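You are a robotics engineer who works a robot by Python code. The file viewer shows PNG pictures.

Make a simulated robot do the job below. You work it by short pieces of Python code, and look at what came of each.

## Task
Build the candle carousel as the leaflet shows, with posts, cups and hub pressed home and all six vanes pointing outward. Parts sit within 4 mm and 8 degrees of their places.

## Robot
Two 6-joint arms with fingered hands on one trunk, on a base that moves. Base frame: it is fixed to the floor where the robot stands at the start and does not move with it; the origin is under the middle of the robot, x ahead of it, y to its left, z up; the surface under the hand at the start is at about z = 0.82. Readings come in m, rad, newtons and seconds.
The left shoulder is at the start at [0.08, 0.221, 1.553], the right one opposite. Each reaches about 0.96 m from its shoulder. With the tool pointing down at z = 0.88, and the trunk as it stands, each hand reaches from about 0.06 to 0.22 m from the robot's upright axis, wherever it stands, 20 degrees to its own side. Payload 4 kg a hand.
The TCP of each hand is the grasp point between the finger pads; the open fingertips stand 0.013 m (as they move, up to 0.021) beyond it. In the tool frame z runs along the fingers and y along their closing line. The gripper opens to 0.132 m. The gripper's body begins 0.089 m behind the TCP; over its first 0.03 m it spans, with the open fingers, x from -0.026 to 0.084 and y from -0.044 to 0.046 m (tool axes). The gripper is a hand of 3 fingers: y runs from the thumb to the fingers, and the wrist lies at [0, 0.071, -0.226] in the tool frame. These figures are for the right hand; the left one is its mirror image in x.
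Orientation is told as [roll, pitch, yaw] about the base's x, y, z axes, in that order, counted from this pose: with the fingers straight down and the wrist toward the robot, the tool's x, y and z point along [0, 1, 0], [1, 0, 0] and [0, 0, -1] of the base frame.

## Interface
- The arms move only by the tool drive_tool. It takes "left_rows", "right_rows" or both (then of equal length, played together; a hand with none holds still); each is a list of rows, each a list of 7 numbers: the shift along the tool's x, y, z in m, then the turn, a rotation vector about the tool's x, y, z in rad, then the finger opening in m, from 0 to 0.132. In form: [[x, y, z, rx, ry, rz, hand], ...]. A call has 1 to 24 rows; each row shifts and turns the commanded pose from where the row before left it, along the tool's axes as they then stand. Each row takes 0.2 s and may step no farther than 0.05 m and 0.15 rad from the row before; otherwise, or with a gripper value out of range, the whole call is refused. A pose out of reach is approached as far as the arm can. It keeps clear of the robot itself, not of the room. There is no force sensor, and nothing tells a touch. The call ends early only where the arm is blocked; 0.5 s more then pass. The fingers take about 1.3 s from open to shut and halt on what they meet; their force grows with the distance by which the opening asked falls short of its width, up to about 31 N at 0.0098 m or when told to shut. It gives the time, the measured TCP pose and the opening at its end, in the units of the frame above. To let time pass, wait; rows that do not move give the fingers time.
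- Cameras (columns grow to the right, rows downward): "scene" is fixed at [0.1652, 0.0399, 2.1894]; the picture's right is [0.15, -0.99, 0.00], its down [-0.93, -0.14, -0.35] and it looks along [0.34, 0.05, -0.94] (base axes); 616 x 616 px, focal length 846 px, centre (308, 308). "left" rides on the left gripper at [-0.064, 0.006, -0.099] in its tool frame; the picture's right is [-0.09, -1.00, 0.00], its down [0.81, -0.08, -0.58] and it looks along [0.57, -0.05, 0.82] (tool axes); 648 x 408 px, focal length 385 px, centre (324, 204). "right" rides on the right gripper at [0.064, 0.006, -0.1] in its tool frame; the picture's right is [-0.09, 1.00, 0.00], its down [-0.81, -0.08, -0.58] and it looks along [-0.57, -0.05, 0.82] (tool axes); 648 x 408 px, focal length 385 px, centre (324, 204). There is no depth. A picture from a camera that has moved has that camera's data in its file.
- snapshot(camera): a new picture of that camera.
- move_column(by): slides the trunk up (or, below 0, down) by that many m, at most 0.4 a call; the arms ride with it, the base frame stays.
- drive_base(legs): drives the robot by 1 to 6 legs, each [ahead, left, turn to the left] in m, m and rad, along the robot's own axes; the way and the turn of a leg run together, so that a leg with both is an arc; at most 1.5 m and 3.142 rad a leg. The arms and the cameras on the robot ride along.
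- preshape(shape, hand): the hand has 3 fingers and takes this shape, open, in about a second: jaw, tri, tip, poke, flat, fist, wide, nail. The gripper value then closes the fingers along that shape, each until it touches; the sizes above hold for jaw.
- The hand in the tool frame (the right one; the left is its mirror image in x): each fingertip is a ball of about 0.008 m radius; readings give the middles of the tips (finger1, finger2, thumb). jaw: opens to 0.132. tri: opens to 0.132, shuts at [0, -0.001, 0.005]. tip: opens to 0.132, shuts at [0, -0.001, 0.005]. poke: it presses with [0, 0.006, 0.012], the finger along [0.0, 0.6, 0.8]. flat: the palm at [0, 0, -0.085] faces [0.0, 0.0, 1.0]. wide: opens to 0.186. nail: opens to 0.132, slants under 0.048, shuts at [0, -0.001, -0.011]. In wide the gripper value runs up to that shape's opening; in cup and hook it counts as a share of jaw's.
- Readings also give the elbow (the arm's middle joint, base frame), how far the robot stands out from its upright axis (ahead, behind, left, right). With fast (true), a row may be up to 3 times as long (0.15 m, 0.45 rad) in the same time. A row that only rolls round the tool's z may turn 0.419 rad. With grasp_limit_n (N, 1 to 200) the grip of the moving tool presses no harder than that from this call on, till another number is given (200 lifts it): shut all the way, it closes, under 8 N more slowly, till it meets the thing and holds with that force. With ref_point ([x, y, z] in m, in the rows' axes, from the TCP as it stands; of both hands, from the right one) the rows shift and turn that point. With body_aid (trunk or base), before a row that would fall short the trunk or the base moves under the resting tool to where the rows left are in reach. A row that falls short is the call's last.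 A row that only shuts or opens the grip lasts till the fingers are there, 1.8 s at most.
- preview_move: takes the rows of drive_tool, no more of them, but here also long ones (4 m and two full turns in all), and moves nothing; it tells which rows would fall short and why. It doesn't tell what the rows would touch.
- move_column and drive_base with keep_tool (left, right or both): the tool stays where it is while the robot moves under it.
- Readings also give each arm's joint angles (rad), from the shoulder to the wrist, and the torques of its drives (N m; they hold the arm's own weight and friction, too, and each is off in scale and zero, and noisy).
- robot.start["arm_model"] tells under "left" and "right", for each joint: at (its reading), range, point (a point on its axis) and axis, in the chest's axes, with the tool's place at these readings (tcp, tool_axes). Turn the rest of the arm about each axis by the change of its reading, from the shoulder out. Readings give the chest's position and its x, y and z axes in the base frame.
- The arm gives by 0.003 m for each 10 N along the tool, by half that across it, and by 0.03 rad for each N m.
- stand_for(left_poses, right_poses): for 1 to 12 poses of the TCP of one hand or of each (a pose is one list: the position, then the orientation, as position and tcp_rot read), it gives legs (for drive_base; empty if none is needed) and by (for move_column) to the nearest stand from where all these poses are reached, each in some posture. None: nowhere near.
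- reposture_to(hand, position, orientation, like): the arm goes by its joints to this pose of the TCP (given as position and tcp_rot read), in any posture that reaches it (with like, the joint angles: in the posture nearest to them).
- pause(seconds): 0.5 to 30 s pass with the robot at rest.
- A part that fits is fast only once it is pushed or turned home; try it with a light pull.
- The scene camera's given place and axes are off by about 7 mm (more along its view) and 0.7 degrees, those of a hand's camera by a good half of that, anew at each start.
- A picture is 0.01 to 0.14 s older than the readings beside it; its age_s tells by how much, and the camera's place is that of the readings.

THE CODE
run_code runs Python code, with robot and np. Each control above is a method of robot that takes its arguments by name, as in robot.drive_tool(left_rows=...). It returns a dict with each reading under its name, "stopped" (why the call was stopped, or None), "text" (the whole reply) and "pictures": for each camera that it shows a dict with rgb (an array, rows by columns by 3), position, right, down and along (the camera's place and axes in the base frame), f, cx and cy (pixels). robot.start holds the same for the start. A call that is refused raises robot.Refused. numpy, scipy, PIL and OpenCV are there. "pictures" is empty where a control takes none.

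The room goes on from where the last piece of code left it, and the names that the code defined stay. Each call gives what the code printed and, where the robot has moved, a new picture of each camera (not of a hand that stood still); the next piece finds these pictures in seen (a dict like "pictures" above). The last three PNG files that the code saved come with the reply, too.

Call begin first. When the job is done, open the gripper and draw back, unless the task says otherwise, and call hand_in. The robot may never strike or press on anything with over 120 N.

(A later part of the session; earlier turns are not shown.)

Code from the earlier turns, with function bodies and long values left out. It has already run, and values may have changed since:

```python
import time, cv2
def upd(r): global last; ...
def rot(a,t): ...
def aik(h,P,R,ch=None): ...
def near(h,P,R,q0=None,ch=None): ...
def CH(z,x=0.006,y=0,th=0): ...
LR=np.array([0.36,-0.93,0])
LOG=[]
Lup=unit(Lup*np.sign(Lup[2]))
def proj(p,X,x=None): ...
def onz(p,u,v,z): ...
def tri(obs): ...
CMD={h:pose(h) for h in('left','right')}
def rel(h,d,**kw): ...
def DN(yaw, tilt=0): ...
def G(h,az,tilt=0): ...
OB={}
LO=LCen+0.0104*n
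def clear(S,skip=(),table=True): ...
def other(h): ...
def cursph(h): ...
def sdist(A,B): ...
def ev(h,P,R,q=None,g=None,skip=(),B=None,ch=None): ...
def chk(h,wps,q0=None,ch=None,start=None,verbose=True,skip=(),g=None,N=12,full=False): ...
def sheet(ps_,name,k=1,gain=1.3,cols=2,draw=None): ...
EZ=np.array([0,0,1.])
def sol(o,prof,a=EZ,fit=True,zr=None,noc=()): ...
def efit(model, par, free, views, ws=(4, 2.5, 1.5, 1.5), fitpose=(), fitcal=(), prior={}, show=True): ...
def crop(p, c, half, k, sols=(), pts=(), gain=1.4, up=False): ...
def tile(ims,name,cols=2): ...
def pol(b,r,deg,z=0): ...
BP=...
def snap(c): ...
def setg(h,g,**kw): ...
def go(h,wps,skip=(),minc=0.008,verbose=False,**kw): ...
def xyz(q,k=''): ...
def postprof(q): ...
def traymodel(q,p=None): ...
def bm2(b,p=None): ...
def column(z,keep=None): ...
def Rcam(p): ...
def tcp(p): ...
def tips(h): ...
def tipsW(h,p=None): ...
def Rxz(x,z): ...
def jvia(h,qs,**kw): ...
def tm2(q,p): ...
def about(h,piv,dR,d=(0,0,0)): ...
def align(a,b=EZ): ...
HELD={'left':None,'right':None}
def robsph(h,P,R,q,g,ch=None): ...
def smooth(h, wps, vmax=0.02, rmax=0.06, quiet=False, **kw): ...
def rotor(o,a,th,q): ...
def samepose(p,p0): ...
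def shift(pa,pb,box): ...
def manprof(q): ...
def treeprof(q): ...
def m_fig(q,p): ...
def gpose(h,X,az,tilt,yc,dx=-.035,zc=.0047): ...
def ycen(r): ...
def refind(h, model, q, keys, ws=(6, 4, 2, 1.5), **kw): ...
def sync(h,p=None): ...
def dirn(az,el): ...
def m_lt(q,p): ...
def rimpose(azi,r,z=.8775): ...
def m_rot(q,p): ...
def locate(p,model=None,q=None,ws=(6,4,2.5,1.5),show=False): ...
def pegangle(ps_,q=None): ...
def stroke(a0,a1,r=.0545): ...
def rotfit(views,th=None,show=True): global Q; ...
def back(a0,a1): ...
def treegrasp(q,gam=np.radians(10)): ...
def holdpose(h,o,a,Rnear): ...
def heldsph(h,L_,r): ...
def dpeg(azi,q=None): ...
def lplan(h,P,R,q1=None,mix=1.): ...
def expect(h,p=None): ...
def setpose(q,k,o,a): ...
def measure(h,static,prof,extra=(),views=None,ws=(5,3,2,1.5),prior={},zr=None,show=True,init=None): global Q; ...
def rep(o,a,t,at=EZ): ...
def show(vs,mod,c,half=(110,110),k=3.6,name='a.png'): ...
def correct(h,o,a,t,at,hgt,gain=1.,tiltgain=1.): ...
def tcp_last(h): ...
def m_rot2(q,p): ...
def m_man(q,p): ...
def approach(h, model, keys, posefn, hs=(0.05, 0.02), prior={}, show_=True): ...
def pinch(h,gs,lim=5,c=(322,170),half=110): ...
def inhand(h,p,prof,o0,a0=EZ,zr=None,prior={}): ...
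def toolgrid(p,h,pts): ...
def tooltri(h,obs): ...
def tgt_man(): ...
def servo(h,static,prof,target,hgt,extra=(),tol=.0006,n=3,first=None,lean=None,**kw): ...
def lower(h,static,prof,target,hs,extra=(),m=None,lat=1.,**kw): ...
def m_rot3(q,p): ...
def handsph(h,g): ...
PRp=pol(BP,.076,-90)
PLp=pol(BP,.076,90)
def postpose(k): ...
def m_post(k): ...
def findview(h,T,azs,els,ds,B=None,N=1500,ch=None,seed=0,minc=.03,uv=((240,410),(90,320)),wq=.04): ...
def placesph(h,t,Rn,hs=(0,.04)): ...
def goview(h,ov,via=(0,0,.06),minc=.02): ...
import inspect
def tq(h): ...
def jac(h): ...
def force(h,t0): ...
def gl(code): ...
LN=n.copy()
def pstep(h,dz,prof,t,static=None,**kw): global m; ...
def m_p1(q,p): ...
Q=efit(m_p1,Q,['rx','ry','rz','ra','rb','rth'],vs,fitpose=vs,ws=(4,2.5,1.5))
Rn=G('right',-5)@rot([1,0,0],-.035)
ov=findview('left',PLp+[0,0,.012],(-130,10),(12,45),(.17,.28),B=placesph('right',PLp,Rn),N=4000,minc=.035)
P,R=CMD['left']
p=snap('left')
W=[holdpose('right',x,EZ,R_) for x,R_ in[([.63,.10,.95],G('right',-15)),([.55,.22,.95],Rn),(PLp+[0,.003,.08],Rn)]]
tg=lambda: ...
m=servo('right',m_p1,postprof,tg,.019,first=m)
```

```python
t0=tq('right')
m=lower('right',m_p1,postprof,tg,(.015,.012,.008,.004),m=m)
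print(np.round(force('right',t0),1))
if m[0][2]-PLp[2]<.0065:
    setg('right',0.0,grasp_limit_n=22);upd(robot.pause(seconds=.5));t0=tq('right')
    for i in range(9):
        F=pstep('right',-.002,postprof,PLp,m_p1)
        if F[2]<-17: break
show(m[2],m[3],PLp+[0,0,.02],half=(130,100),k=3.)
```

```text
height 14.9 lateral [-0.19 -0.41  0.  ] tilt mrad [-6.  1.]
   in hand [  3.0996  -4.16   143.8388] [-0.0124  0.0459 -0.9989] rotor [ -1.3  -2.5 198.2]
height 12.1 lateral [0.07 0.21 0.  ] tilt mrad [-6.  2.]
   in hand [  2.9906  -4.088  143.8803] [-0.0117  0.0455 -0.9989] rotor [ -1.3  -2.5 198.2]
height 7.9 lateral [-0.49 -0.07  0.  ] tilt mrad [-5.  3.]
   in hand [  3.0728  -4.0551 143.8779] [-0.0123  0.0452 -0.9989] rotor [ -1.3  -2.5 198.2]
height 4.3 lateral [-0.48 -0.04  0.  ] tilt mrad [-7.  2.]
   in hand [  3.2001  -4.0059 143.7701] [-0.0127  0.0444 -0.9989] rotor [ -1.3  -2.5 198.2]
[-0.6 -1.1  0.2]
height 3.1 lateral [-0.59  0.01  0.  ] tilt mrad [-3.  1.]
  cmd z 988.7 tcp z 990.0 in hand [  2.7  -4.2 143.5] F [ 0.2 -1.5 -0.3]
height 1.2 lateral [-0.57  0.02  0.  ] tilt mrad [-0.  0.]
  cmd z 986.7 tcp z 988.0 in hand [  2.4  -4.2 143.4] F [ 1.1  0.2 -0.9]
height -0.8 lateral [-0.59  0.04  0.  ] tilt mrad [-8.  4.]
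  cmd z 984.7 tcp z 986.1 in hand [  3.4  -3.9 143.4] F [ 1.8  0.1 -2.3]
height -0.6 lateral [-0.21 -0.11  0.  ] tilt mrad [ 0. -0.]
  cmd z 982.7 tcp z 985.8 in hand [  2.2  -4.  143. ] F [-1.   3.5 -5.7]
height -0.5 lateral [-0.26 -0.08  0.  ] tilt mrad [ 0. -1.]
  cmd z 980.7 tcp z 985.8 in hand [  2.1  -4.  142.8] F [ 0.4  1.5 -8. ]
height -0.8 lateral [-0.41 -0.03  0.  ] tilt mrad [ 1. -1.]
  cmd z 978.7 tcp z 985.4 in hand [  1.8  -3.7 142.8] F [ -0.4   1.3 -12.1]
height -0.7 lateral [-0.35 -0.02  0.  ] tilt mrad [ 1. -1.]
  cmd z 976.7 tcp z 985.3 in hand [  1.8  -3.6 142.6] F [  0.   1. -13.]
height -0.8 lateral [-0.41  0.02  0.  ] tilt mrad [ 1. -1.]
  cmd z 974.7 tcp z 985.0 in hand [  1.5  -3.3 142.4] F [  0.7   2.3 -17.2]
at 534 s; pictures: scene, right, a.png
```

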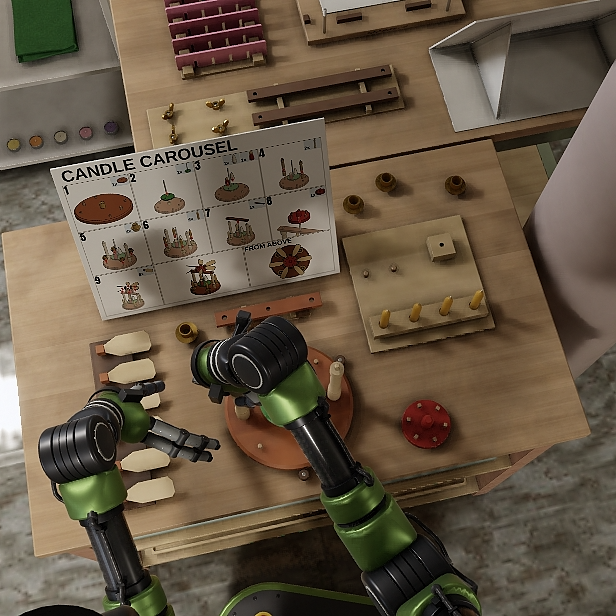

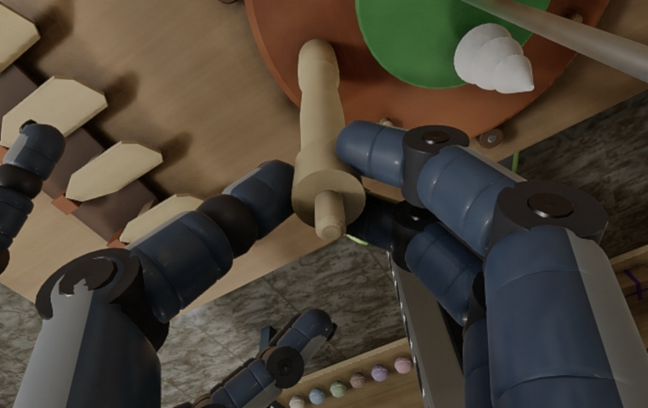

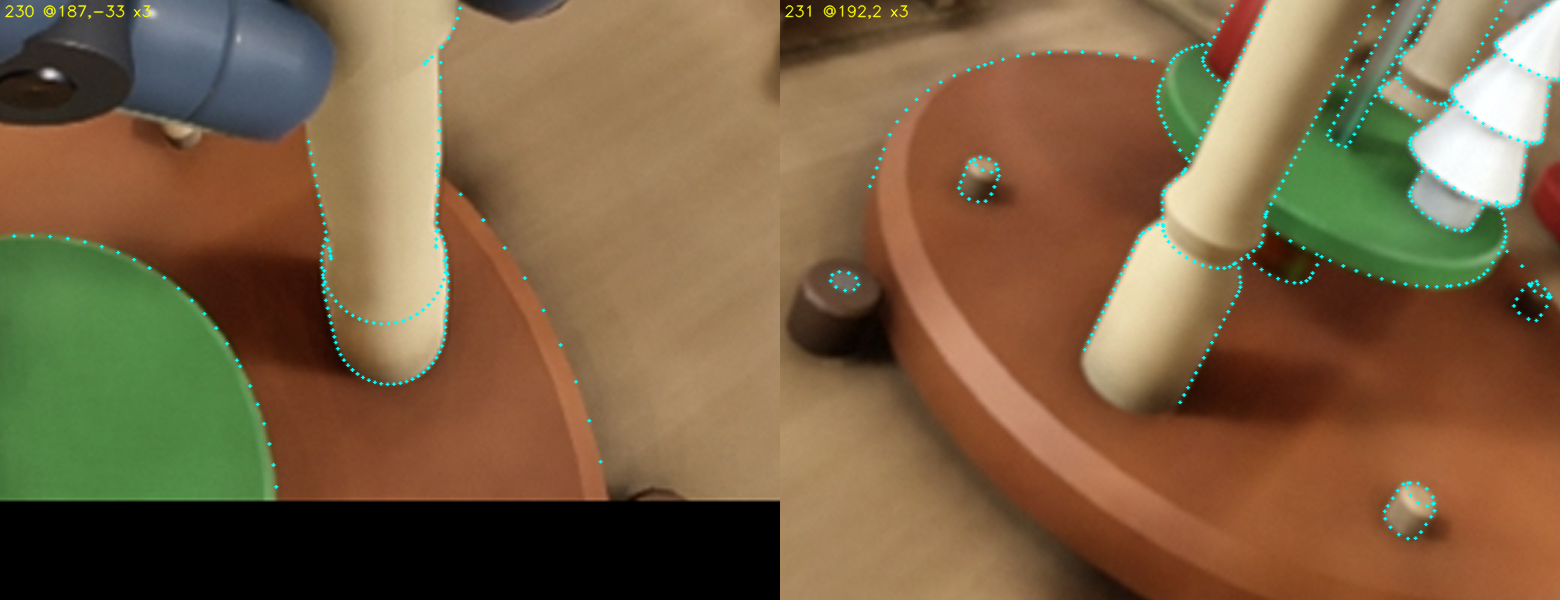

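```python
rel('right',[0,0,.0105],step=.003,quiet=True)
setg('right',0.0,grasp_limit_n=1.2);upd(robot.pause(seconds=.5));tips('right')
for i in range(2):
    F=pstep('right',.002,postprof,PLp,m_p1)
setg('right',0.05,grasp_limit_n=10);upd(robot.pause(seconds=.5));HELD['right']=None
OB['postL']=(PLp[0],PLp[1],.0112,.84,.995);OB['postLpin']=(PLp[0],PLp[1],.004,.99,1.009)
print(chk('right',[(CMD['right'][0]+[0,0,.09],CMD['right'][1])],full=True))
rel('right',[0,0,.09],step=.02)
def m_p2(q,p): return m_rot3(q,p)+[sol(PRp,postprof(q)),sol(PLp,postprof(q))]
vs=[snap('left'),snap('right')]
for p in vs: locate(p,m_p2)
Q=efit(m_p2,Q,['rx','ry','rz','ra','rb','rth'],vs,fitpose=vs,ws=(4,2.5,1.5))
tile([crop(p,(324,204),(324,204),1.25,m_p2(Q,p)) for p in vs],'a.png',2)
```

```text
right open 0.0161 tips [[12.0, 16.6, 5.1], [-12.0, 13.5, 5.3], [-0.5, -15.7, 4.2]]
height -0.2 lateral [-0.37 -0.01  0.  ] tilt mrad [ 2. -2.]
  cmd z 987.2 tcp z 987.5 in hand [  2.9  -4.  144.2] F [-0.4 -0.4  2.3]
height -0.1 lateral [-0.37  0.04  0.  ] tilt mrad [ 2. -1.]
  cmd z 989.2 tcp z 989.7 in hand [  3.2  -4.  146.4] F [ 1.1  1.  -0.5]
wp [0.4691 0.1972 1.0792] q [-0.74  0.6   1.67  0.43 -1.75  2.6 ] margin 0.25 min 0.25 jump 0.02 clear (0.012, 'postL')
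(0.25360161959355043, (0.012, 'postL'), np.float64(0.02135717215134081))
right t 541.6 P [0.4649 0.1975 1.0808] err mm [-4.2  0.3  1.6] mrad [ 6. -2.  3.] open 0.0504 q [-0.76  0.59  1.71  0.43 -1.76  2.61] cz 1.4032
n [998, 290] med [0.36, 0.25]
rx=495.66(0.08) ry=124.40(0.13) rz=881.43(0.09) ra=-0.81(0.89) rb=-0.90(1.44) rth=3473.14(4.22)
at 542 s; pictures: scene, right, a.png
```

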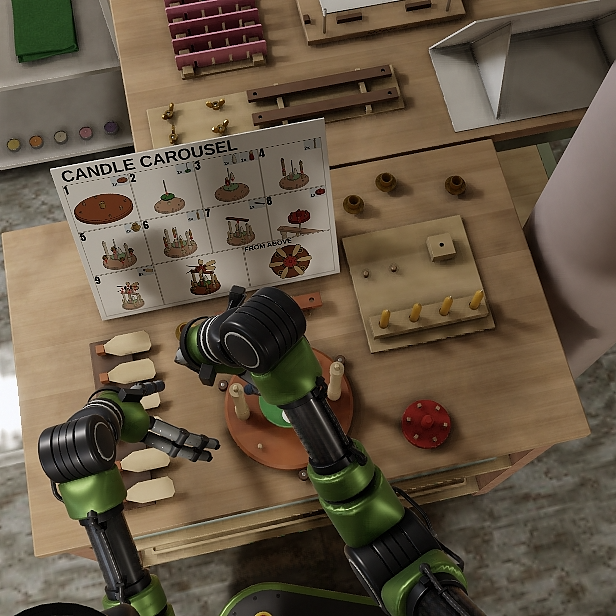

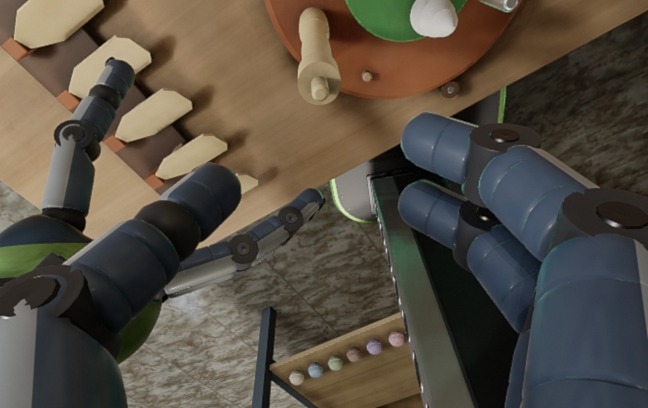

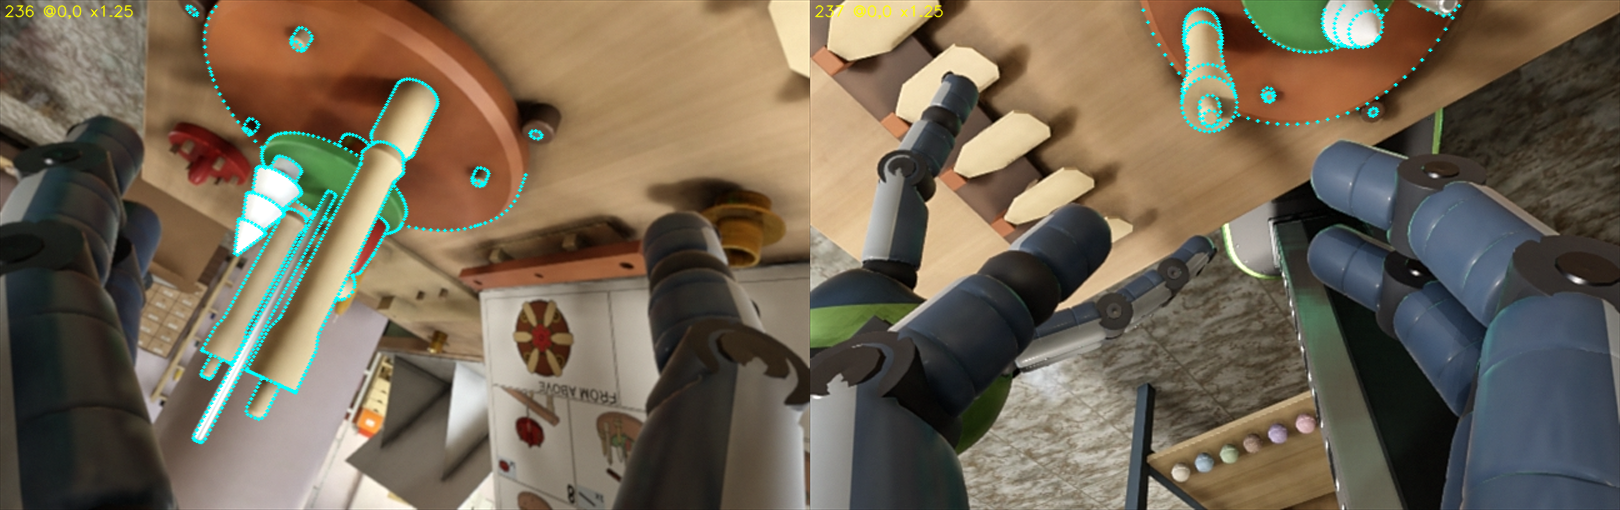

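```python
go('right',[(CMD['right'][0]+[0,0,.04],CMD['right'][1]),([.58,-.10,1.12],G('right',-5))],minc=.025)
CD=onz(snap('scene'),[186,330],.84);print(CD)
OB['cupD']=(CD[0],CD[1],.02,.81,.85)
cv=[]
for azs,els in(((-30,0),(18,30)),((20,50),(30,45)),((-90,-50),(40,60))):
    ov=findview('left',[CD[0],CD[1],.835],azs,els,(.13,.2),N=1000,minc=.025,uv=((270,380),(120,280)))
    if ov:
        goview('left',ov,minc=.02);cv.append(snap('left'))
sheet(cv,'a.png',k=1.25)
```

```text
Traceback (most recent call last):
  File "code123", line 1, in <module>
    go('right',[(CMD['right'][0]+[0,0,.04],CMD['right'][1]),([.58,-.10,1.12],G('right',-5))],minc=.025)
    ~~^^^^^^^^^^^^^^^^^^^^^^^^^^^^^^^^^^^^^^^^^^^^^^^^^^^^^^^^^^^^^^^^^^^^^^^^^^^^^^^^^^^^^^^^^^^^^^^^^
  File "code28", line 5, in go
    raise Exception('plan refused: margin %.2f clear %s jump %.2f'%(mm,cl,jump))
Exception: plan refused: margin -0.08 clear (0.046, 'spindle') jump 0.06
at 542 s; pictures: none, as the robot has not moved
```

```python
go('right',[([.55,.19,1.10],G('right',-5,5)),([.62,.05,1.10],G('right',-5,5)),([.60,-.10,1.10],G('right',-5,10))],minc=.025,verbose=True)
CD=onz(snap('scene'),[186,330],.84);print(CD)
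OB['cupD']=(CD[0],CD[1],.02,.81,.85)
cv=[]
for azs,els in(((-30,0),(18,30)),((20,50),(30,45)),((-90,-50),(40,60))):
    ov=findview('left',[CD[0],CD[1],.835],azs,els,(.13,.2),N=1000,minc=.025,uv=((270,380),(120,280)))
    if ov:
        goview('left',ov,minc=.02);cv.append(snap('left'))
sheet(cv,'a.png',k=1.25)
```

```text
wp [0.55 0.19 1.1 ] q [-0.65  0.7   1.54  0.45 -1.67  2.45] margin 0.34 min 0.26 jump 0.04 clear (0.043, 'spindle')
wp [0.62 0.05 1.1 ] q [-0.37  0.68  1.57  0.6  -1.79  2.27] margin 0.22 min 0.22 jump 0.04 clear (0.064, 'spindle')
wp [ 0.6 -0.1  1.1] q [-0.11  0.52  1.87  0.71 -1.96  2.13] margin 0.05 min 0.05 jump 0.04 clear (0.115, 'postRpin')
right t 544.3 P [ 0.5961 -0.0999  1.0996] err mm [-3.9  0.1 -0.4] mrad [ 4. -1.  2.] open 0.0504 q [-0.11  0.51  1.9   0.72 -1.97  2.14] cz 1.4034
Traceback (most recent call last):
  File "code124", line 2, in <module>
    CD=onz(snap('scene'),[186,330],.84);print(CD)
TypeError: onz() missing 1 required positional argument: 'z'
at 544 s; pictures: scene, right
```

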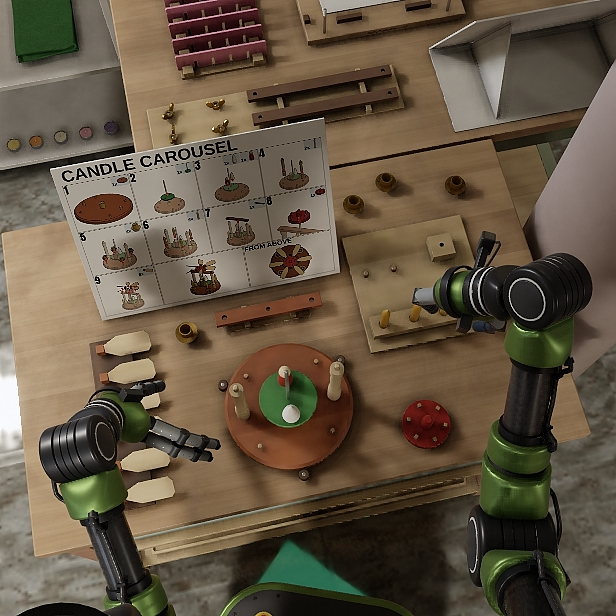

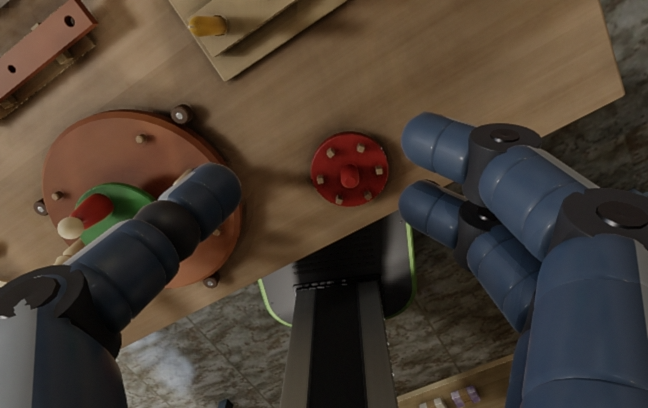

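```python
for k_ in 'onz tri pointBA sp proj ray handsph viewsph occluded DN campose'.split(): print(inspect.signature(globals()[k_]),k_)
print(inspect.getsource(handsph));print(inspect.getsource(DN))
CD=onz(snap('scene'),186,330,.84);print(CD)
OB['cupD']=(CD[0],CD[1],.02,.81,.85)
cv=[]
for azs,els in(((-30,0),(18,30)),((20,50),(30,45)),((-90,-50),(40,60))):
    ov=findview('left',[CD[0],CD[1],.835],azs,els,(.13,.2),N=1000,minc=.025,uv=((270,380),(120,280)))
    if ov:
        goview('left',ov,minc=.02);cv.append(snap('left'))
sheet(cv,'a.png',k=1.25)
```

```text
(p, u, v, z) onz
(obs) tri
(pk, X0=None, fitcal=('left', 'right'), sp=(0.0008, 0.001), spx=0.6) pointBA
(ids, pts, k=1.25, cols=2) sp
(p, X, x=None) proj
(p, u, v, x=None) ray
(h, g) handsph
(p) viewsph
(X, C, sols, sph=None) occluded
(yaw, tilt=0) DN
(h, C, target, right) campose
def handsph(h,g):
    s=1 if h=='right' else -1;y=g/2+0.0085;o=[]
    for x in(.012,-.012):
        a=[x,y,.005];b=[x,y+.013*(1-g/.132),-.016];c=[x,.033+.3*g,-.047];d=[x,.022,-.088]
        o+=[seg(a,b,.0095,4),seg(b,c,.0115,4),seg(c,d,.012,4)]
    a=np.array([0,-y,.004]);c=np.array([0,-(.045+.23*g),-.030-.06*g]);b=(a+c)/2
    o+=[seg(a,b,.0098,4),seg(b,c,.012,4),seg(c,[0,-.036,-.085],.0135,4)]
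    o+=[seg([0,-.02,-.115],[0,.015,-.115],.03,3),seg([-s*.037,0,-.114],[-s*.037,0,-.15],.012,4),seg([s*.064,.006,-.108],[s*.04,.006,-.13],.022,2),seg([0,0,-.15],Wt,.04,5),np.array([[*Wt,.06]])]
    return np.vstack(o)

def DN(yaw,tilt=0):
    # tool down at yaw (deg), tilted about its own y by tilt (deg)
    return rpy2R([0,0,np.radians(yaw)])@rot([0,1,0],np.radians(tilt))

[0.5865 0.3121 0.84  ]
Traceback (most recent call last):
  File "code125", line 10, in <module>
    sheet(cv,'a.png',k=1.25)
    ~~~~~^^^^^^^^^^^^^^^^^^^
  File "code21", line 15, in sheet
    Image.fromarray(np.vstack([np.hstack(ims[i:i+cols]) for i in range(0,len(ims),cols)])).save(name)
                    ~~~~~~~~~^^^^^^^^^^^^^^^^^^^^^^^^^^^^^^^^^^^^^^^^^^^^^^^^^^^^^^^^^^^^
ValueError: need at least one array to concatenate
at 544 s; pictures: none, as the robot has not moved
```

```python
cv=[]
for azs,els in(((-50,10),(18,32)),((15,60),(25,45))):
    ov=findview('left',[CD[0],CD[1],.835],azs,els,(.17,.26),N=1500,minc=.025,uv=((250,400),(60,280)))
    if ov:
        goview('left',ov,minc=.02);cv.append(snap('left'))
for az in(-20,-10,0,10,20,30,40):
    print(az,[ (np.round(o[0],2),round(o[1],2),o[2]) for o in [ev('left',*gpose('left',[CD[0],CD[1],z],az,0,.0024),g=.05,skip=('cupD',)) for z in(.845,)] if o[0] is not None])
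if cv: sheet(cv,'a.png',k=1.25)
```

```text
0.06 [0.5249 0.339  0.9133] [ 0.42 -0.2   2.02 -0.03 -0.89 -2.02] (0.034, 'vane0') (-22, 29, 0.21, 331, 65)
0.05 [0.5157 0.3693 0.9238] [ 0.5  -0.24  2.04  0.08 -0.7  -2.27] (0.038, 'vane2') (-29, 28, 0.23, 267, 60)
0.03 [0.5094 0.3457 0.9126] [ 0.51 -0.18  2.02  0.16 -0.98 -2.23] (0.029, 'vane0') (-25, 28, 0.23, 347, 91)
view (-22, 29, 0.21, 331, 65) (0.3362526882865118, (0.025, 'postL'), np.float64(0.029368633094513874))
left t 547.0 P [0.5278 0.3401 0.9121] err mm [ 2.9  1.1 -1.2] mrad [-2.  3. -7.] open 0.1318 q [ 0.44 -0.2   2.02 -0.01 -0.9  -2.05] cz 1.4034
-0.07 [0.5111 0.2864 0.9405] [ 0.11 -0.18  2.16 -0.36 -1.62 -0.83] (0.026, 'vane2') (20, 37, 0.24, 396, 87)
-0.1 [0.5244 0.3122 0.9108] [-0.08  0.    1.88 -0.91 -1.77 -1.06] (0.029, 'postLpin') (19, 38, 0.21, 260, 95)
-0.16 [0.4936 0.3152 0.9133] [ 0.36 -0.31  2.11  0.4  -1.42  0.25] (0.028, 'table') (23, 45, 0.23, 382, 66)
view (20, 37, 0.24, 396, 87) (0.3872338666847279, (0.022, 'vane0'), np.float64(0.1007708577844263))
left t 550.2 P [0.5142 0.2865 0.9397] err mm [ 3.1  0.1 -0.8] mrad [ 1.  1. -4.] open 0.1318 q [ 0.12 -0.18  2.17 -0.36 -1.62 -0.84] cz 1.4033
-20 [(array([ 0.27,  0.48,  1.17,  0.59, -2.  ,  1.11]), 0.0, (0.002, 'leaflet'))]
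-10 [(array([ 0.28,  0.45,  1.22,  0.63, -1.92,  1.26]), 0.08, (0.003, 'vane0'))]
0 [(array([ 0.29,  0.42,  1.26,  0.66, -1.84,  1.41]), 0.17, (0.002, 'vane0'))]
10 [(array([ 0.29,  0.39,  1.31,  0.67, -1.74,  1.56]), 0.26, (-0.001, 'beam0'))]
20 [(array([ 0.29,  0.36,  1.36,  0.66, -1.65,  1.71]), 0.36, (-0.006, 'beam0'))]
30 [(array([ 0.29,  0.33,  1.4 ,  0.64, -1.55,  1.85]), 0.45, (-0.007, 'beam0'))]
40 [(array([ 0.28,  0.3 ,  1.44,  0.6 , -1.46,  2.01]), 0.55, (-0.006, 'beam0'))]
at 550 s; pictures: scene, left, a.png
```

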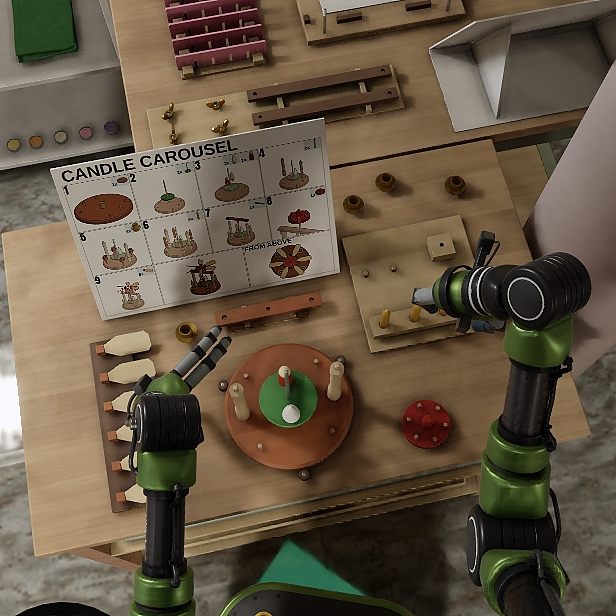

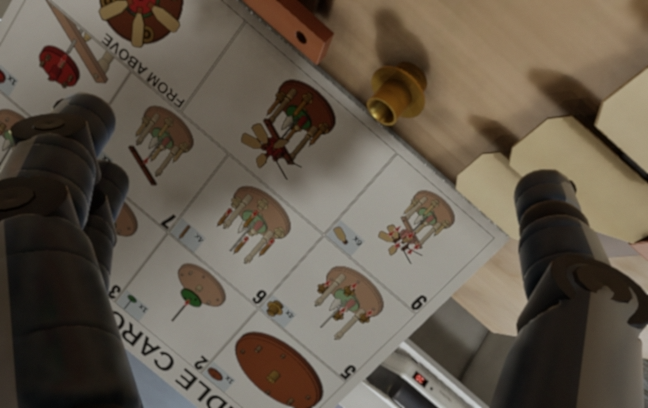

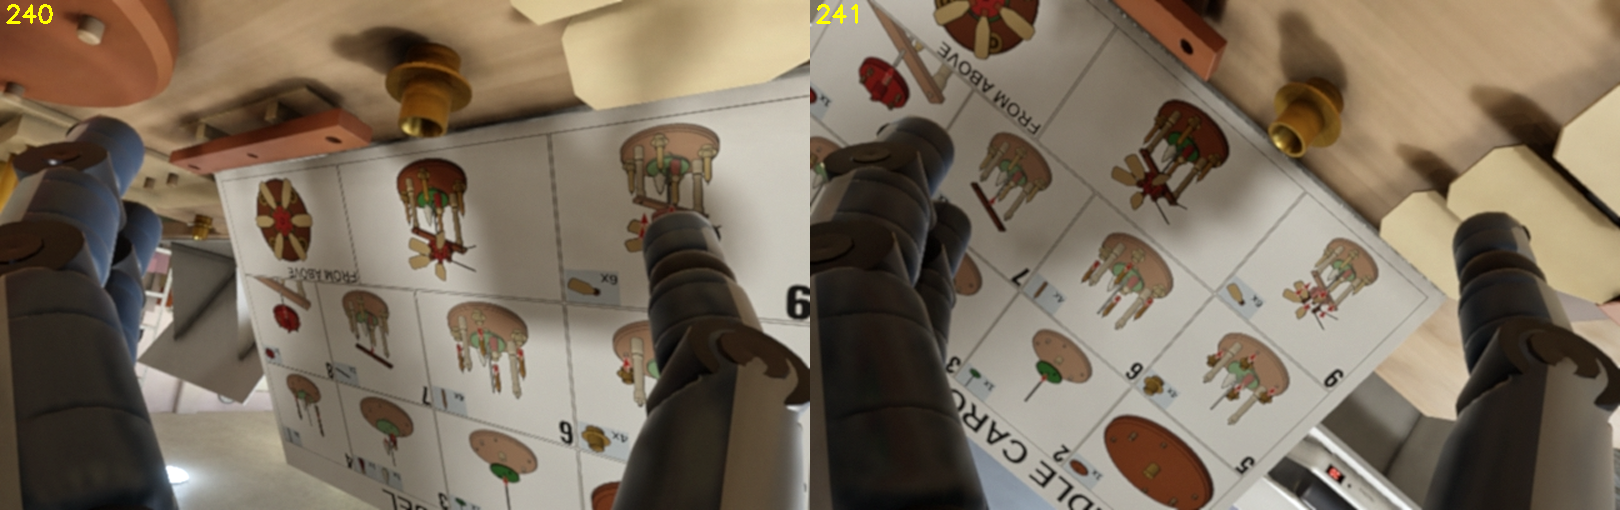

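```python
Q.update(uR=.0125,uh1=.0135,uh2=.016,uF=.0185,ur=.010,uH=.033,ui=.0077,cDx=CD[0],cDy=CD[1],cDz=.818)
def cupprof(q): return [(0,0),(0,q['uR']),(q['uh1'],q['uR']),(q['uh1'],q['uF']),(q['uh2'],q['uF']),(q['uh2'],q['ur']),(q['uH'],q['ur']),(q['uH'],q['ui']),(q['uh2']+.002,q['ui']),(q['uh2']+.002,0)]
X=tri([(LOG[240],np.array([423,127])/1.25),(LOG[241],np.array([1289-810,139])/1.25)]) if False else None
def m_cup(k): return lambda q,p:[sol(xyz(q,k),cupprof(q))]
vs=[LOG[240],LOG[241],LOG[236]]
tile([crop(p,xyz(Q,'cD')+[0,0,.016],(60,60),6.,m_cup('cD')(Q,p),up=True) for p in vs],'a.png',3)
```

```text
at 550 s; pictures: none, as the robot has not moved
```

```python
X,e_=tri([(LOG[240],423/1.25,127/1.25),(LOG[241],(1289-810)/1.25,139/1.25)]);print(X,e_)
Q.update(cDx=X[0],cDy=X[1],uH=X[2]-.818)
tile([crop(p,xyz(Q,'cD')+[0,0,.016],(60,60),4.4,m_cup('cD')(Q,p),up=True) for p in vs],'c.png',3)
```

```text
[0.5902 0.3175 0.8529] [[-0.2, -1.0], [-0.7, 0.9]]
at 550 s; pictures: c.png
```

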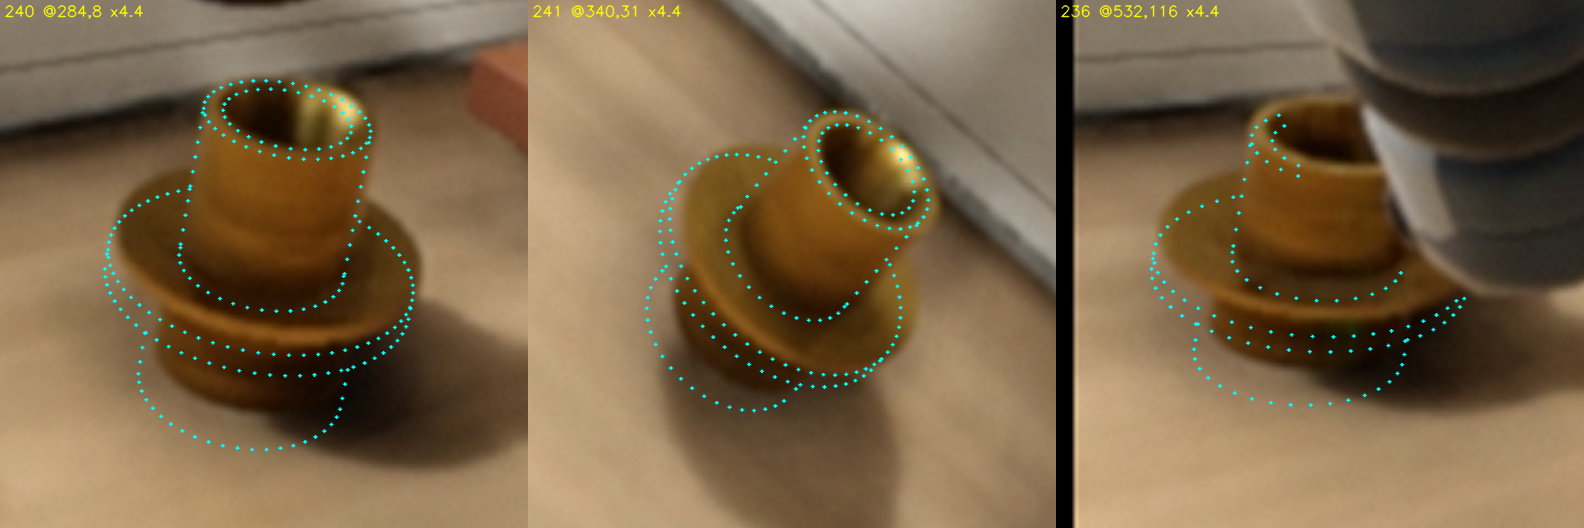

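```python
q=dict(Q);q.update(cDx=.5875,cDy=.3172,cDz=.820,uH=.034,uh1=.0165,uh2=.018,uR=.0125,uF=.018,ur=.0098)
q=efit(m_cup('cD'),q,['cDx','cDy','cDz','uR','uh1','uh2','uF','ur','uH','ui'],vs,ws=(6,5,4,3,2,1.5),fitpose=vs[:2],prior=dict(cDz=.002,uh1=.004,uh2=.004,ui=.001))
tile([crop(p,xyz(q,'cD')+[0,0,.016],(60,60),4.4,m_cup('cD')(q,p),up=True) for p in vs],'c.png',3)
```

```text
n [237, 215, 110] med [0.44, 0.61, 0.68]
cDx=591.76(1.28) cDy=316.67(0.25) cDz=819.34(0.95) uR=11.66(0.14) uh1=16.02(0.28) uh2=17.31(0.28) uF=18.64(0.13) ur=9.31(0.10) uH=34.48(0.33) ui=8.97(0.10)
at 550 s; pictures: c.png
```

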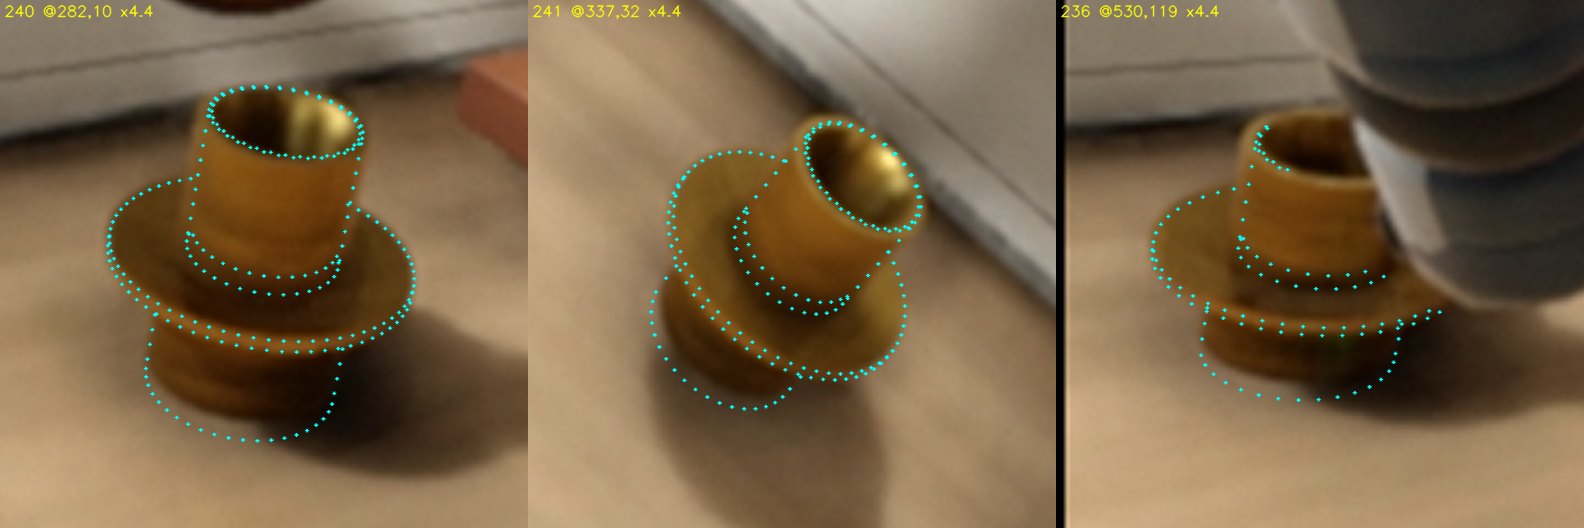

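```python
def cupprof(q): return [(0,0),(0,q['uR']),(q['uh1'],q['uR']),(q['uh1'],q['uF']),(q['uh2'],q['uF']),(q['uh2'],q['ur']),(q['uH'],q['ur']),(q['uH'],q['ui']),(q['uH']-.001,q['ui'])]
def m_cup(k): return lambda q,p:[sol(xyz(q,k),cupprof(q),noc=(2,5,8))]
for p in vs[:2]: p.pop('dp',None)
q.update(cDx=.5918,cDy=.3167,cDz=.8222,uh1=.0125,uh2=.0145,uH=.0315,ur=.0106,ui=.0086,uF=.019,uR=.012)
q=efit(m_cup('cD'),q,['cDx','cDy','cDz','uR','uh1','uh2','uF','ur','uH','ui'],vs,ws=(2.5,2,1.5,1.5),fitpose=vs[:2],prior=dict(cDz=.004,uh1=.002,uh2=.002,ui=.001))
print([v['dp']*1e3 for v in vs])
tile([crop(p,xyz(q,'cD')+[0,0,.016],(60,60),4.4,m_cup('cD')(q,p),up=True) for p in vs],'c.png',3)
```

```text
n [216, 203, 91] med [0.24, 0.26, 0.24]
cDx=591.89(1.38) cDy=316.97(0.26) cDz=822.16(0.99) uR=11.50(0.14) uh1=13.39(0.18) uh2=15.39(0.18) uF=18.46(0.13) ur=10.22(0.10) uH=32.05(0.27) ui=8.76(0.11)
[array([ 0.4676,  0.4427,  0.9447, -0.0644, -0.4166,  0.1709]), array([ 0.6088,  0.1807,  0.968 ,  0.0776, -0.4347, -0.0136]), array([-0.9953,  1.2261,  1.5285,  0.7116,  0.742 , -1.6064])]
at 550 s; pictures: c.png
```

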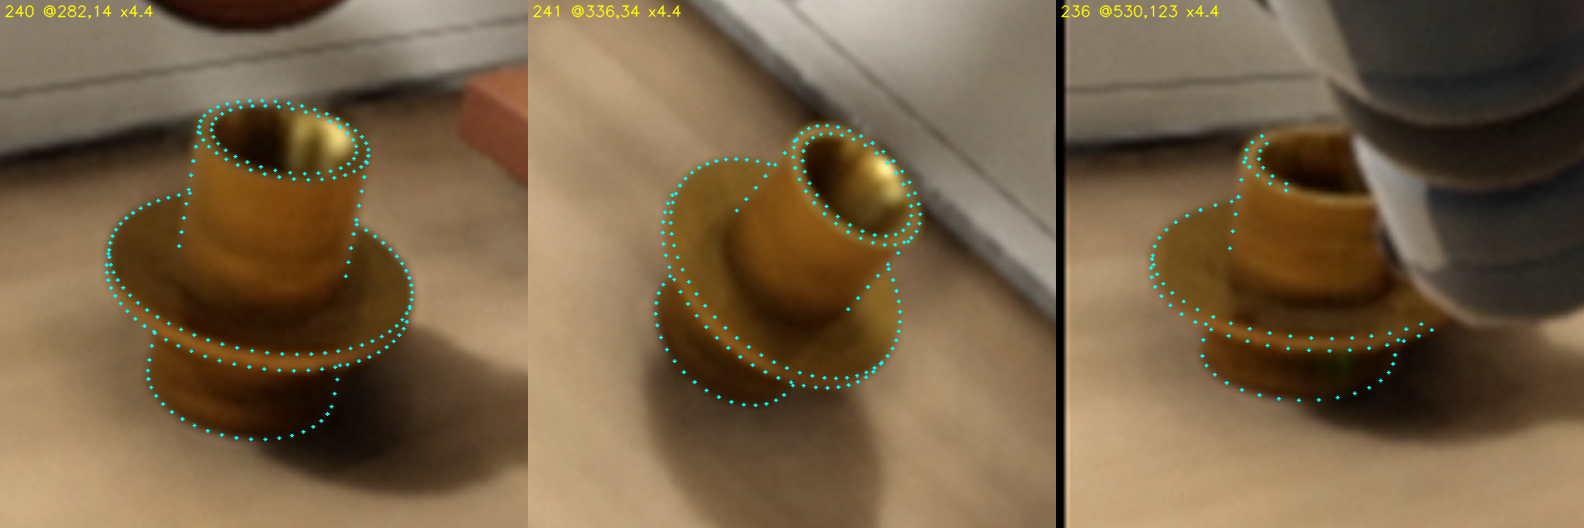

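```python
Q=q;OB['cupD']=(Q['cDx'],Q['cDy'],.019,.81,.854)
CP={d:pol(BP,BP['RC'],d) for d in(45,-45,135,-135)};print(CP)
def searchgrip(h,X,azs,tilts,dxs=(-.035,),czs=(1.40,),g=.035,skip=(),hs=(0,),top=5,yc=.0024,x=.003,y=0,th=0):
    out=[]
    for cz in czs:
        ch=CH(cz,x,y,th)
        for az in azs:
            for tl in tilts:
                for dx in dxs:
                    P,R=gpose(h,X,az,tl,yc,dx)
                    for q,mg in aik(h,P,R,ch):
                        mg=min(mg,(q[1]+.42)*2,abs(q[4])-.15)
                        if mg<.08: continue
                        cs=[ev(h,P+[0,0,hh],R,q,g=g,skip=skip,B=False,ch=ch) for hh in hs]
                        c=min(c[2] for c in cs);mg=min([mg]+[c_[1] for c_ in cs])
                        if mg<.05: continue
                        out.append((round(min(c[0],.025)*10+min(mg,.25)*.3-abs(tl)*.003-abs(dx+.035)*.25,3),cz,az,tl,dx,np.round(q,2),round(mg,2),c))
    out.sort(key=lambda o:-o[0])
    for o in out[:top]: print('  ',o)
    return out
import time;t_=time.time()
for d in CP:
    for h in('right','left'):
        print(d,h);searchgrip(h,CP[d]+[0,0,.026],range(-180,180,10),(-10,0,10),czs=(1.40,1.52),skip=('base','peg','rotor'),hs=(0,.03),top=4)
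print(time.time()-t_)
```

```text
{45: array([0.5294, 0.2006, 0.8434]), -45: array([0.572 , 0.0897, 0.8434]), 135: array([0.4185, 0.158 , 0.8434]), -135: array([0.4611, 0.0471, 0.8434])}
45 right
   (0.175, 1.4, 30, -10, -0.035, array([-0.65,  0.9 ,  0.48,  0.68, -1.49,  1.66]), 0.41, (0.013, 'man'))
   (0.175, 1.4, 30, -10, -0.035, array([-0.65,  0.9 ,  0.48, -2.46,  1.49, -1.48]), 0.4, (0.013, 'man'))
   (0.155, 1.4, 40, 0, -0.035, array([-0.65,  0.72,  0.83,  0.66, -1.59,  1.53]), 0.34, (0.008, 'postL'))
   (0.155, 1.4, 40, 0, -0.035, array([-0.65,  0.72,  0.83, -2.48,  1.59, -1.61]), 0.34, (0.008, 'postL'))
45 left
   (0.245, 1.4, 40, -10, -0.035, array([ 0.12,  0.19,  1.66,  0.63, -1.57,  2.31]), 0.37, (0.02, 'postL'))
   (0.245, 1.4, 40, -10, -0.035, array([ 0.12,  0.19,  1.66, -2.51,  1.57, -0.84]), 0.35, (0.02, 'postL'))
   (0.245, 1.52, 40, -10, -0.035, array([ 0.12,  0.19,  1.31,  0.66, -1.29,  2.09]), 0.64, (0.02, 'postL'))
   (0.245, 1.52, 40, -10, -0.035, array([ 0.12,  0.19,  1.31, -2.48,  1.29, -1.05]), 0.37, (0.02, 'postL'))
-45 right
   (0.235, 1.4, 0, -10, -0.035, array([-0.44,  0.61,  1.02,  0.67, -1.48,  2.06]), 0.46, (0.019, 'postR'))
   (0.235, 1.4, 0, -10, -0.035, array([-0.44,  0.61,  1.02, -2.48,  1.48, -1.08]), 0.38, (0.019, 'postR'))
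   (0.225, 1.4, 10, -10, -0.035, array([-0.44,  0.66,  0.93,  0.68, -1.56,  1.9 ]), 0.38, (0.018, 'man'))
   (0.225, 1.4, 10, -10, -0.035, array([-0.44,  0.66,  0.93, -2.46,  1.56, -1.24]), 0.38, (0.018, 'man'))
-45 left
   (0.265, 1.52, -10, -10, -0.035, array([-0.14,  0.55,  0.76,  0.66, -1.53,  1.5 ]), 0.39, (0.022, 'man'))
   (0.265, 1.52, -10, -10, -0.035, array([-0.14,  0.55,  0.76, -2.48,  1.53, -1.64]), 0.38, (0.022, 'man'))
   (0.215, 1.52, 0, -10, -0.035, array([-0.13,  0.5 ,  0.84,  0.68, -1.45,  1.64]), 0.47, (0.017, 'man'))
   (0.215, 1.52, 0, -10, -0.035, array([-0.13,  0.5 ,  0.84, -2.46,  1.45, -1.5 ]), 0.4, (0.017, 'man'))
135 right
   (0.182, 1.52, -180, -10, -0.035, array([-0.97,  0.47,  0.9 , -0.5 , -1.84, -0.56]), 0.07, (0.019, 'postL'))
   (0.182, 1.52, -180, -10, -0.035, array([-0.97,  0.47,  0.9 ,  2.64,  1.84,  2.58]), 0.07, (0.019, 'postL'))
   (0.156, 1.52, -180, 0, -0.035, array([-0.91,  0.57,  0.74, -0.4 , -1.84, -0.66]), 0.05, (0.014, 'postL'))
   (0.156, 1.52, -180, 0, -0.035, array([-0.91,  0.57,  0.74,  2.74,  1.84,  2.48]), 0.05, (0.014, 'postL'))
135 left
   (0.215, 1.52, 170, -10, -0.035, array([-0.38, -0.18,  1.72, -0.68, -1.54, -1.29]), 0.4, (0.017, 'tree'))
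   (0.215, 1.52, 170, -10, -0.035, array([-0.38, -0.18,  1.72,  2.46,  1.54,  1.85]), 0.4, (0.017, 'tree'))
   (0.195, 1.52, 160, -10, -0.035, array([-0.36, -0.21,  1.75, -0.67, -1.42, -1.44]), np.float64(0.42), (0.015, 'postL'))
   (0.195, 1.52, 160, -10, -0.035, array([-0.36, -0.21,  1.75,  2.47,  1.42,  1.7 ]), 0.39, (0.015, 'postL'))
-135 right
   (0.235, 1.4, -130, -10, -0.035, array([-0.72,  0.11,  1.77, -0.63, -1.59, -1.76]), 0.35, (0.019, 'tree'))
   (0.235, 1.4, -130, -10, -0.035, array([-0.72,  0.11,  1.77,  2.51,  1.59,  1.38]), 0.35, (0.019, 'tree'))
   (0.235, 1.52, -130, -10, -0.035, array([-0.72,  0.1 ,  1.42, -0.66, -1.31, -1.55]), 0.63, (0.019, 'tree'))
   (0.235, 1.52, -130, -10, -0.035, array([-0.72,  0.1 ,  1.42,  2.49,  1.31,  1.59]), 0.36, (0.019, 'tree'))
-135 left
   (0.125, 1.52, 140, 0, -0.035, array([-0.57,  0.08,  1.46, -0.66, -1.47, -1.66]), 0.47, (0.005, 'postR'))
   (0.125, 1.52, 140, 0, -0.035, array([-0.57,  0.08,  1.46,  2.48,  1.47,  1.49]), 0.38, (0.005, 'postR'))
   (0.115, 1.4, 40, 0, -0.035, array([-0.35, -0.02,  1.92,  0.32, -1.32,  2.64]), 0.34, (0.004, 'postR'))
   (0.115, 1.4, 120, -10, -0.035, array([-0.5 , -0.06,  1.95, -0.48, -1.41, -2.1 ]), 0.52, (0.007, 'postR'))
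12.30514669418335
at 550 s; pictures: none, as the robot has not moved
```

```python
for k_ in list(OB):
    if k_.startswith('vane'): x,y,r,z0,z1=OB[k_]
o=searchgrip('left',xyz(Q,'cD')+[0,0,.026],range(-180,180,10),(-10,),czs=(1.40,1.52),skip=('cupD',),hs=(0,.03),top=12,g=.04)
o=searchgrip('left',CP[135]+[0,0,.026],range(150,200,5),(-10,-13),czs=(1.46,1.52,1.58),skip=('base','peg','rotor'),hs=(0,.03),top=10)
```

```text
(0.095, 1.4, 160, -10, -0.035, array([ 0.12,  0.21,  1.57, -0.53, -1.34, -1.97]), 0.59, (0.005, 'leaflet'))
   (0.095, 1.4, 170, -10, -0.035, array([ 0.09,  0.23,  1.54, -0.6 , -1.44, -1.8 ]), 0.5, (0.005, 'vane0'))
   (0.095, 1.4, 170, -10, -0.035, array([0.09, 0.23, 1.54, 2.54, 1.44, 1.34]), 0.31, (0.005, 'vane0'))
   (0.095, 1.52, 160, -10, -0.035, array([ 0.12,  0.24,  1.18, -0.6 , -1.04, -1.76]), np.float64(0.89), (0.005, 'leaflet'))
   (0.095, 1.52, 160, -10, -0.035, array([0.12, 0.24, 1.18, 2.54, 1.04, 1.38]), 0.3, (0.005, 'leaflet'))
   (0.095, 1.52, 170, -10, -0.035, array([ 0.09,  0.26,  1.15, -0.66, -1.14, -1.58]), 0.79, (0.005, 'vane0'))
   (0.095, 1.52, 170, -10, -0.035, array([0.09, 0.26, 1.15, 2.48, 1.14, 1.56]), 0.36, (0.005, 'vane0'))
   (0.091, 1.4, 160, -10, -0.035, array([0.12, 0.21, 1.57, 2.62, 1.34, 1.17]), 0.24, (0.005, 'leaflet'))
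   (0.065, 1.4, 50, -10, -0.035, array([ 0.32,  0.39,  1.32,  0.64, -1.47,  2.19]), 0.47, (0.002, 'leaflet'))
   (0.065, 1.4, 50, -10, -0.035, array([ 0.32,  0.39,  1.32, -2.5 ,  1.47, -0.95]), 0.36, (0.002, 'leaflet'))
   (0.065, 1.4, 60, -10, -0.035, array([ 0.32,  0.35,  1.37,  0.6 , -1.39,  2.35]), 0.55, (0.002, 'leaflet'))
   (0.065, 1.4, 60, -10, -0.035, array([ 0.32,  0.35,  1.37, -2.55,  1.39, -0.79]), 0.31, (0.002, 'leaflet'))
   (0.226, 1.46, 165, -13, -0.035, array([-0.37, -0.23,  1.94, -0.68, -1.57, -1.43]), 0.37, (0.019, 'postL'))
   (0.226, 1.46, 165, -13, -0.035, array([-0.37, -0.23,  1.94,  2.46,  1.57,  1.71]), 0.37, (0.019, 'postL'))
   (0.226, 1.52, 165, -13, -0.035, array([-0.37, -0.22,  1.75, -0.69, -1.43, -1.32]), np.float64(0.39), (0.019, 'postL'))
   (0.226, 1.52, 165, -13, -0.035, array([-0.37, -0.22,  1.75,  2.45,  1.43,  1.82]), np.float64(0.39), (0.019, 'postL'))
   (0.226, 1.58, 165, -13, -0.035, array([-0.37, -0.19,  1.54, -0.71, -1.3 , -1.2 ]), np.float64(0.47), (0.019, 'postL'))
   (0.226, 1.58, 165, -13, -0.035, array([-0.37, -0.19,  1.54,  2.43,  1.3 ,  1.94]), 0.42, (0.019, 'postL'))
   (0.225, 1.46, 165, -10, -0.035, array([-0.37, -0.2 ,  1.92, -0.68, -1.62, -1.47]), 0.32, (0.018, 'postL'))
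   (0.225, 1.46, 165, -10, -0.035, array([-0.37, -0.2 ,  1.92,  2.46,  1.62,  1.67]), 0.32, (0.018, 'postL'))
   (0.225, 1.52, 165, -10, -0.035, array([-0.37, -0.19,  1.74, -0.68, -1.48, -1.36]), np.float64(0.45), (0.018, 'postL'))
   (0.225, 1.52, 165, -10, -0.035, array([-0.37, -0.19,  1.74,  2.46,  1.48,  1.78]), 0.4, (0.018, 'postL'))
at 550 s; pictures: none, as the robot has not moved
```

```python
cD=xyz(Q,'cD');print(LO,LR,Lup,LN,'dist to leaflet plane',(cD+[0,0,.026]-LO)@LN, 'bottom edge',LO-.16*Lup)
def clr(h,P,R,g,skip=(),ch=None,k=4,q0=None):
    q,mg=near(h,P,R,q0,ch);S=robsph(h,P,R,q,g,ch);d=clear(S,skip);d['other']=sdist(S,cursph(other(h)))
    return np.round(q,2),round(mg,2),[(a,round(float(b)*1e3)) for a,b in sorted(d.items(),key=lambda x:x[1])[:k]]
for az in(160,170,180,190,200):
    print(az,clr('left',*gpose('left',cD+[0,0,.026],az,-10,.0024),.04,('cupD',),CH(1.5)))
def ortho(p,c,half,z,k=4000,az=21,gain=1.4):
    # top view of the plane z, robot's side at the bottom
    hw,hh=(half,half) if np.isscalar(half) else half;eu,ev_=dirn(az),dirn(az-90)
    a,b=np.meshgrid(np.arange(-hw,hw,1/k),np.arange(-hh,hh,1/k));X=np.array([c[0],c[1],z])+a[...,None]*ev_-b[...,None]*eu
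    uv=proj(p,X.reshape(-1,3)).reshape(*a.shape,2).astype(np.float32)
    return cv2.remap(np.clip(p['rgb']*gain,0,255).astype(np.uint8),uv[...,0],uv[...,1],cv2.INTER_CUBIC)
print(dirn(21))
tile([ortho(p,cD,.1,.822) for p in(LOG[241],snap('scene'))],'d.png',2)
```

```text
[0.7212 0.2893 0.964 ] [ 0.36 -0.93  0.  ] [0.4957 0.1919 0.847 ] [-0.7899 -0.3058  0.5315] dist to leaflet plane 0.03211030678001245 bottom edge [0.6419 0.2586 0.8285]
160 (array([ 0.12,  0.22,  1.27, -0.58, -1.09, -1.81]), 0.91, [('leaflet', 5), ('beam0', 9), ('vane0', 11), ('table', 19)])
170 (array([ 0.09,  0.24,  1.24, -0.64, -1.2 , -1.63]), 0.81, [('vane0', 5), ('beam0', 7), ('leaflet', 9), ('table', 19)])
180 (array([ 0.08,  0.27,  1.2 , -0.67, -1.31, -1.46]), 0.7, [('vane0', 0), ('beam0', 6), ('leaflet', 13), ('table', 19)])
190 (array([ 0.06,  0.3 ,  1.15, -0.69, -1.42, -1.3 ]), 0.59, [('vane0', -4), ('beam0', 6), ('leaflet', 17), ('table', 19)])
200 (array([ 0.05,  0.34,  1.1 , -0.68, -1.52, -1.15]), 0.49, [('vane0', -5), ('beam0', 8), ('leaflet', 15), ('vane1', 15)])
Traceback (most recent call last):
  File "code133", line 13, in <module>
    print(dirn(21))
          ~~~~^^^^
TypeError: dirn() missing 1 required positional argument: 'el'
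at 550 s; pictures: none, as the robot has not moved
```

```python
def hz(az): return np.array([np.cos(np.radians(az)),np.sin(np.radians(az)),0.])
def ortho(p,c,half,z,k=4000,az=21,gain=1.4,pts=(),grid=.01):
    # top view of the plane z, robot's side at the bottom
    hw,hh=(half,half) if np.isscalar(half) else half;eu,ev_=hz(az),hz(az-90);c=np.array([c[0],c[1],z])
    a,b=np.meshgrid(np.arange(-hw,hw,1/k),np.arange(-hh,hh,1/k));X=c+a[...,None]*ev_-b[...,None]*eu
    uv=proj(p,X.reshape(-1,3)).reshape(*a.shape,2).astype(np.float32)
    im=cv2.remap(np.clip(p['rgb']*gain,0,255).astype(np.uint8),uv[...,0],uv[...,1],cv2.INTER_CUBIC)
    for s in pts:
        s=np.array(s,float);d=s[:3]-c;cv2.circle(im,(int((d@ev_+hw)*k),int((hh-d@eu)*k)),int(s[3]*k) if len(s)>3 else 2,(0,255,255),1,cv2.LINE_AA)
    cv2.putText(im,'%s z%.3f'%(p['id'],z),(4,16),0,.5,(255,255,0),1,cv2.LINE_AA)
    return im
P,R=gpose('left',cD+[0,0,.026],175,-10,.0024);S=robsph('left',P,R,near('left',P,R)[0],.04);S=S[S[:,2]-S[:,3]<.87]
tile([ortho(p,cD,.1,.845,pts=S) for p in(LOG[241],snap('scene'))],'d.png',2)
```

```text
at 550 s; pictures: d.png
```

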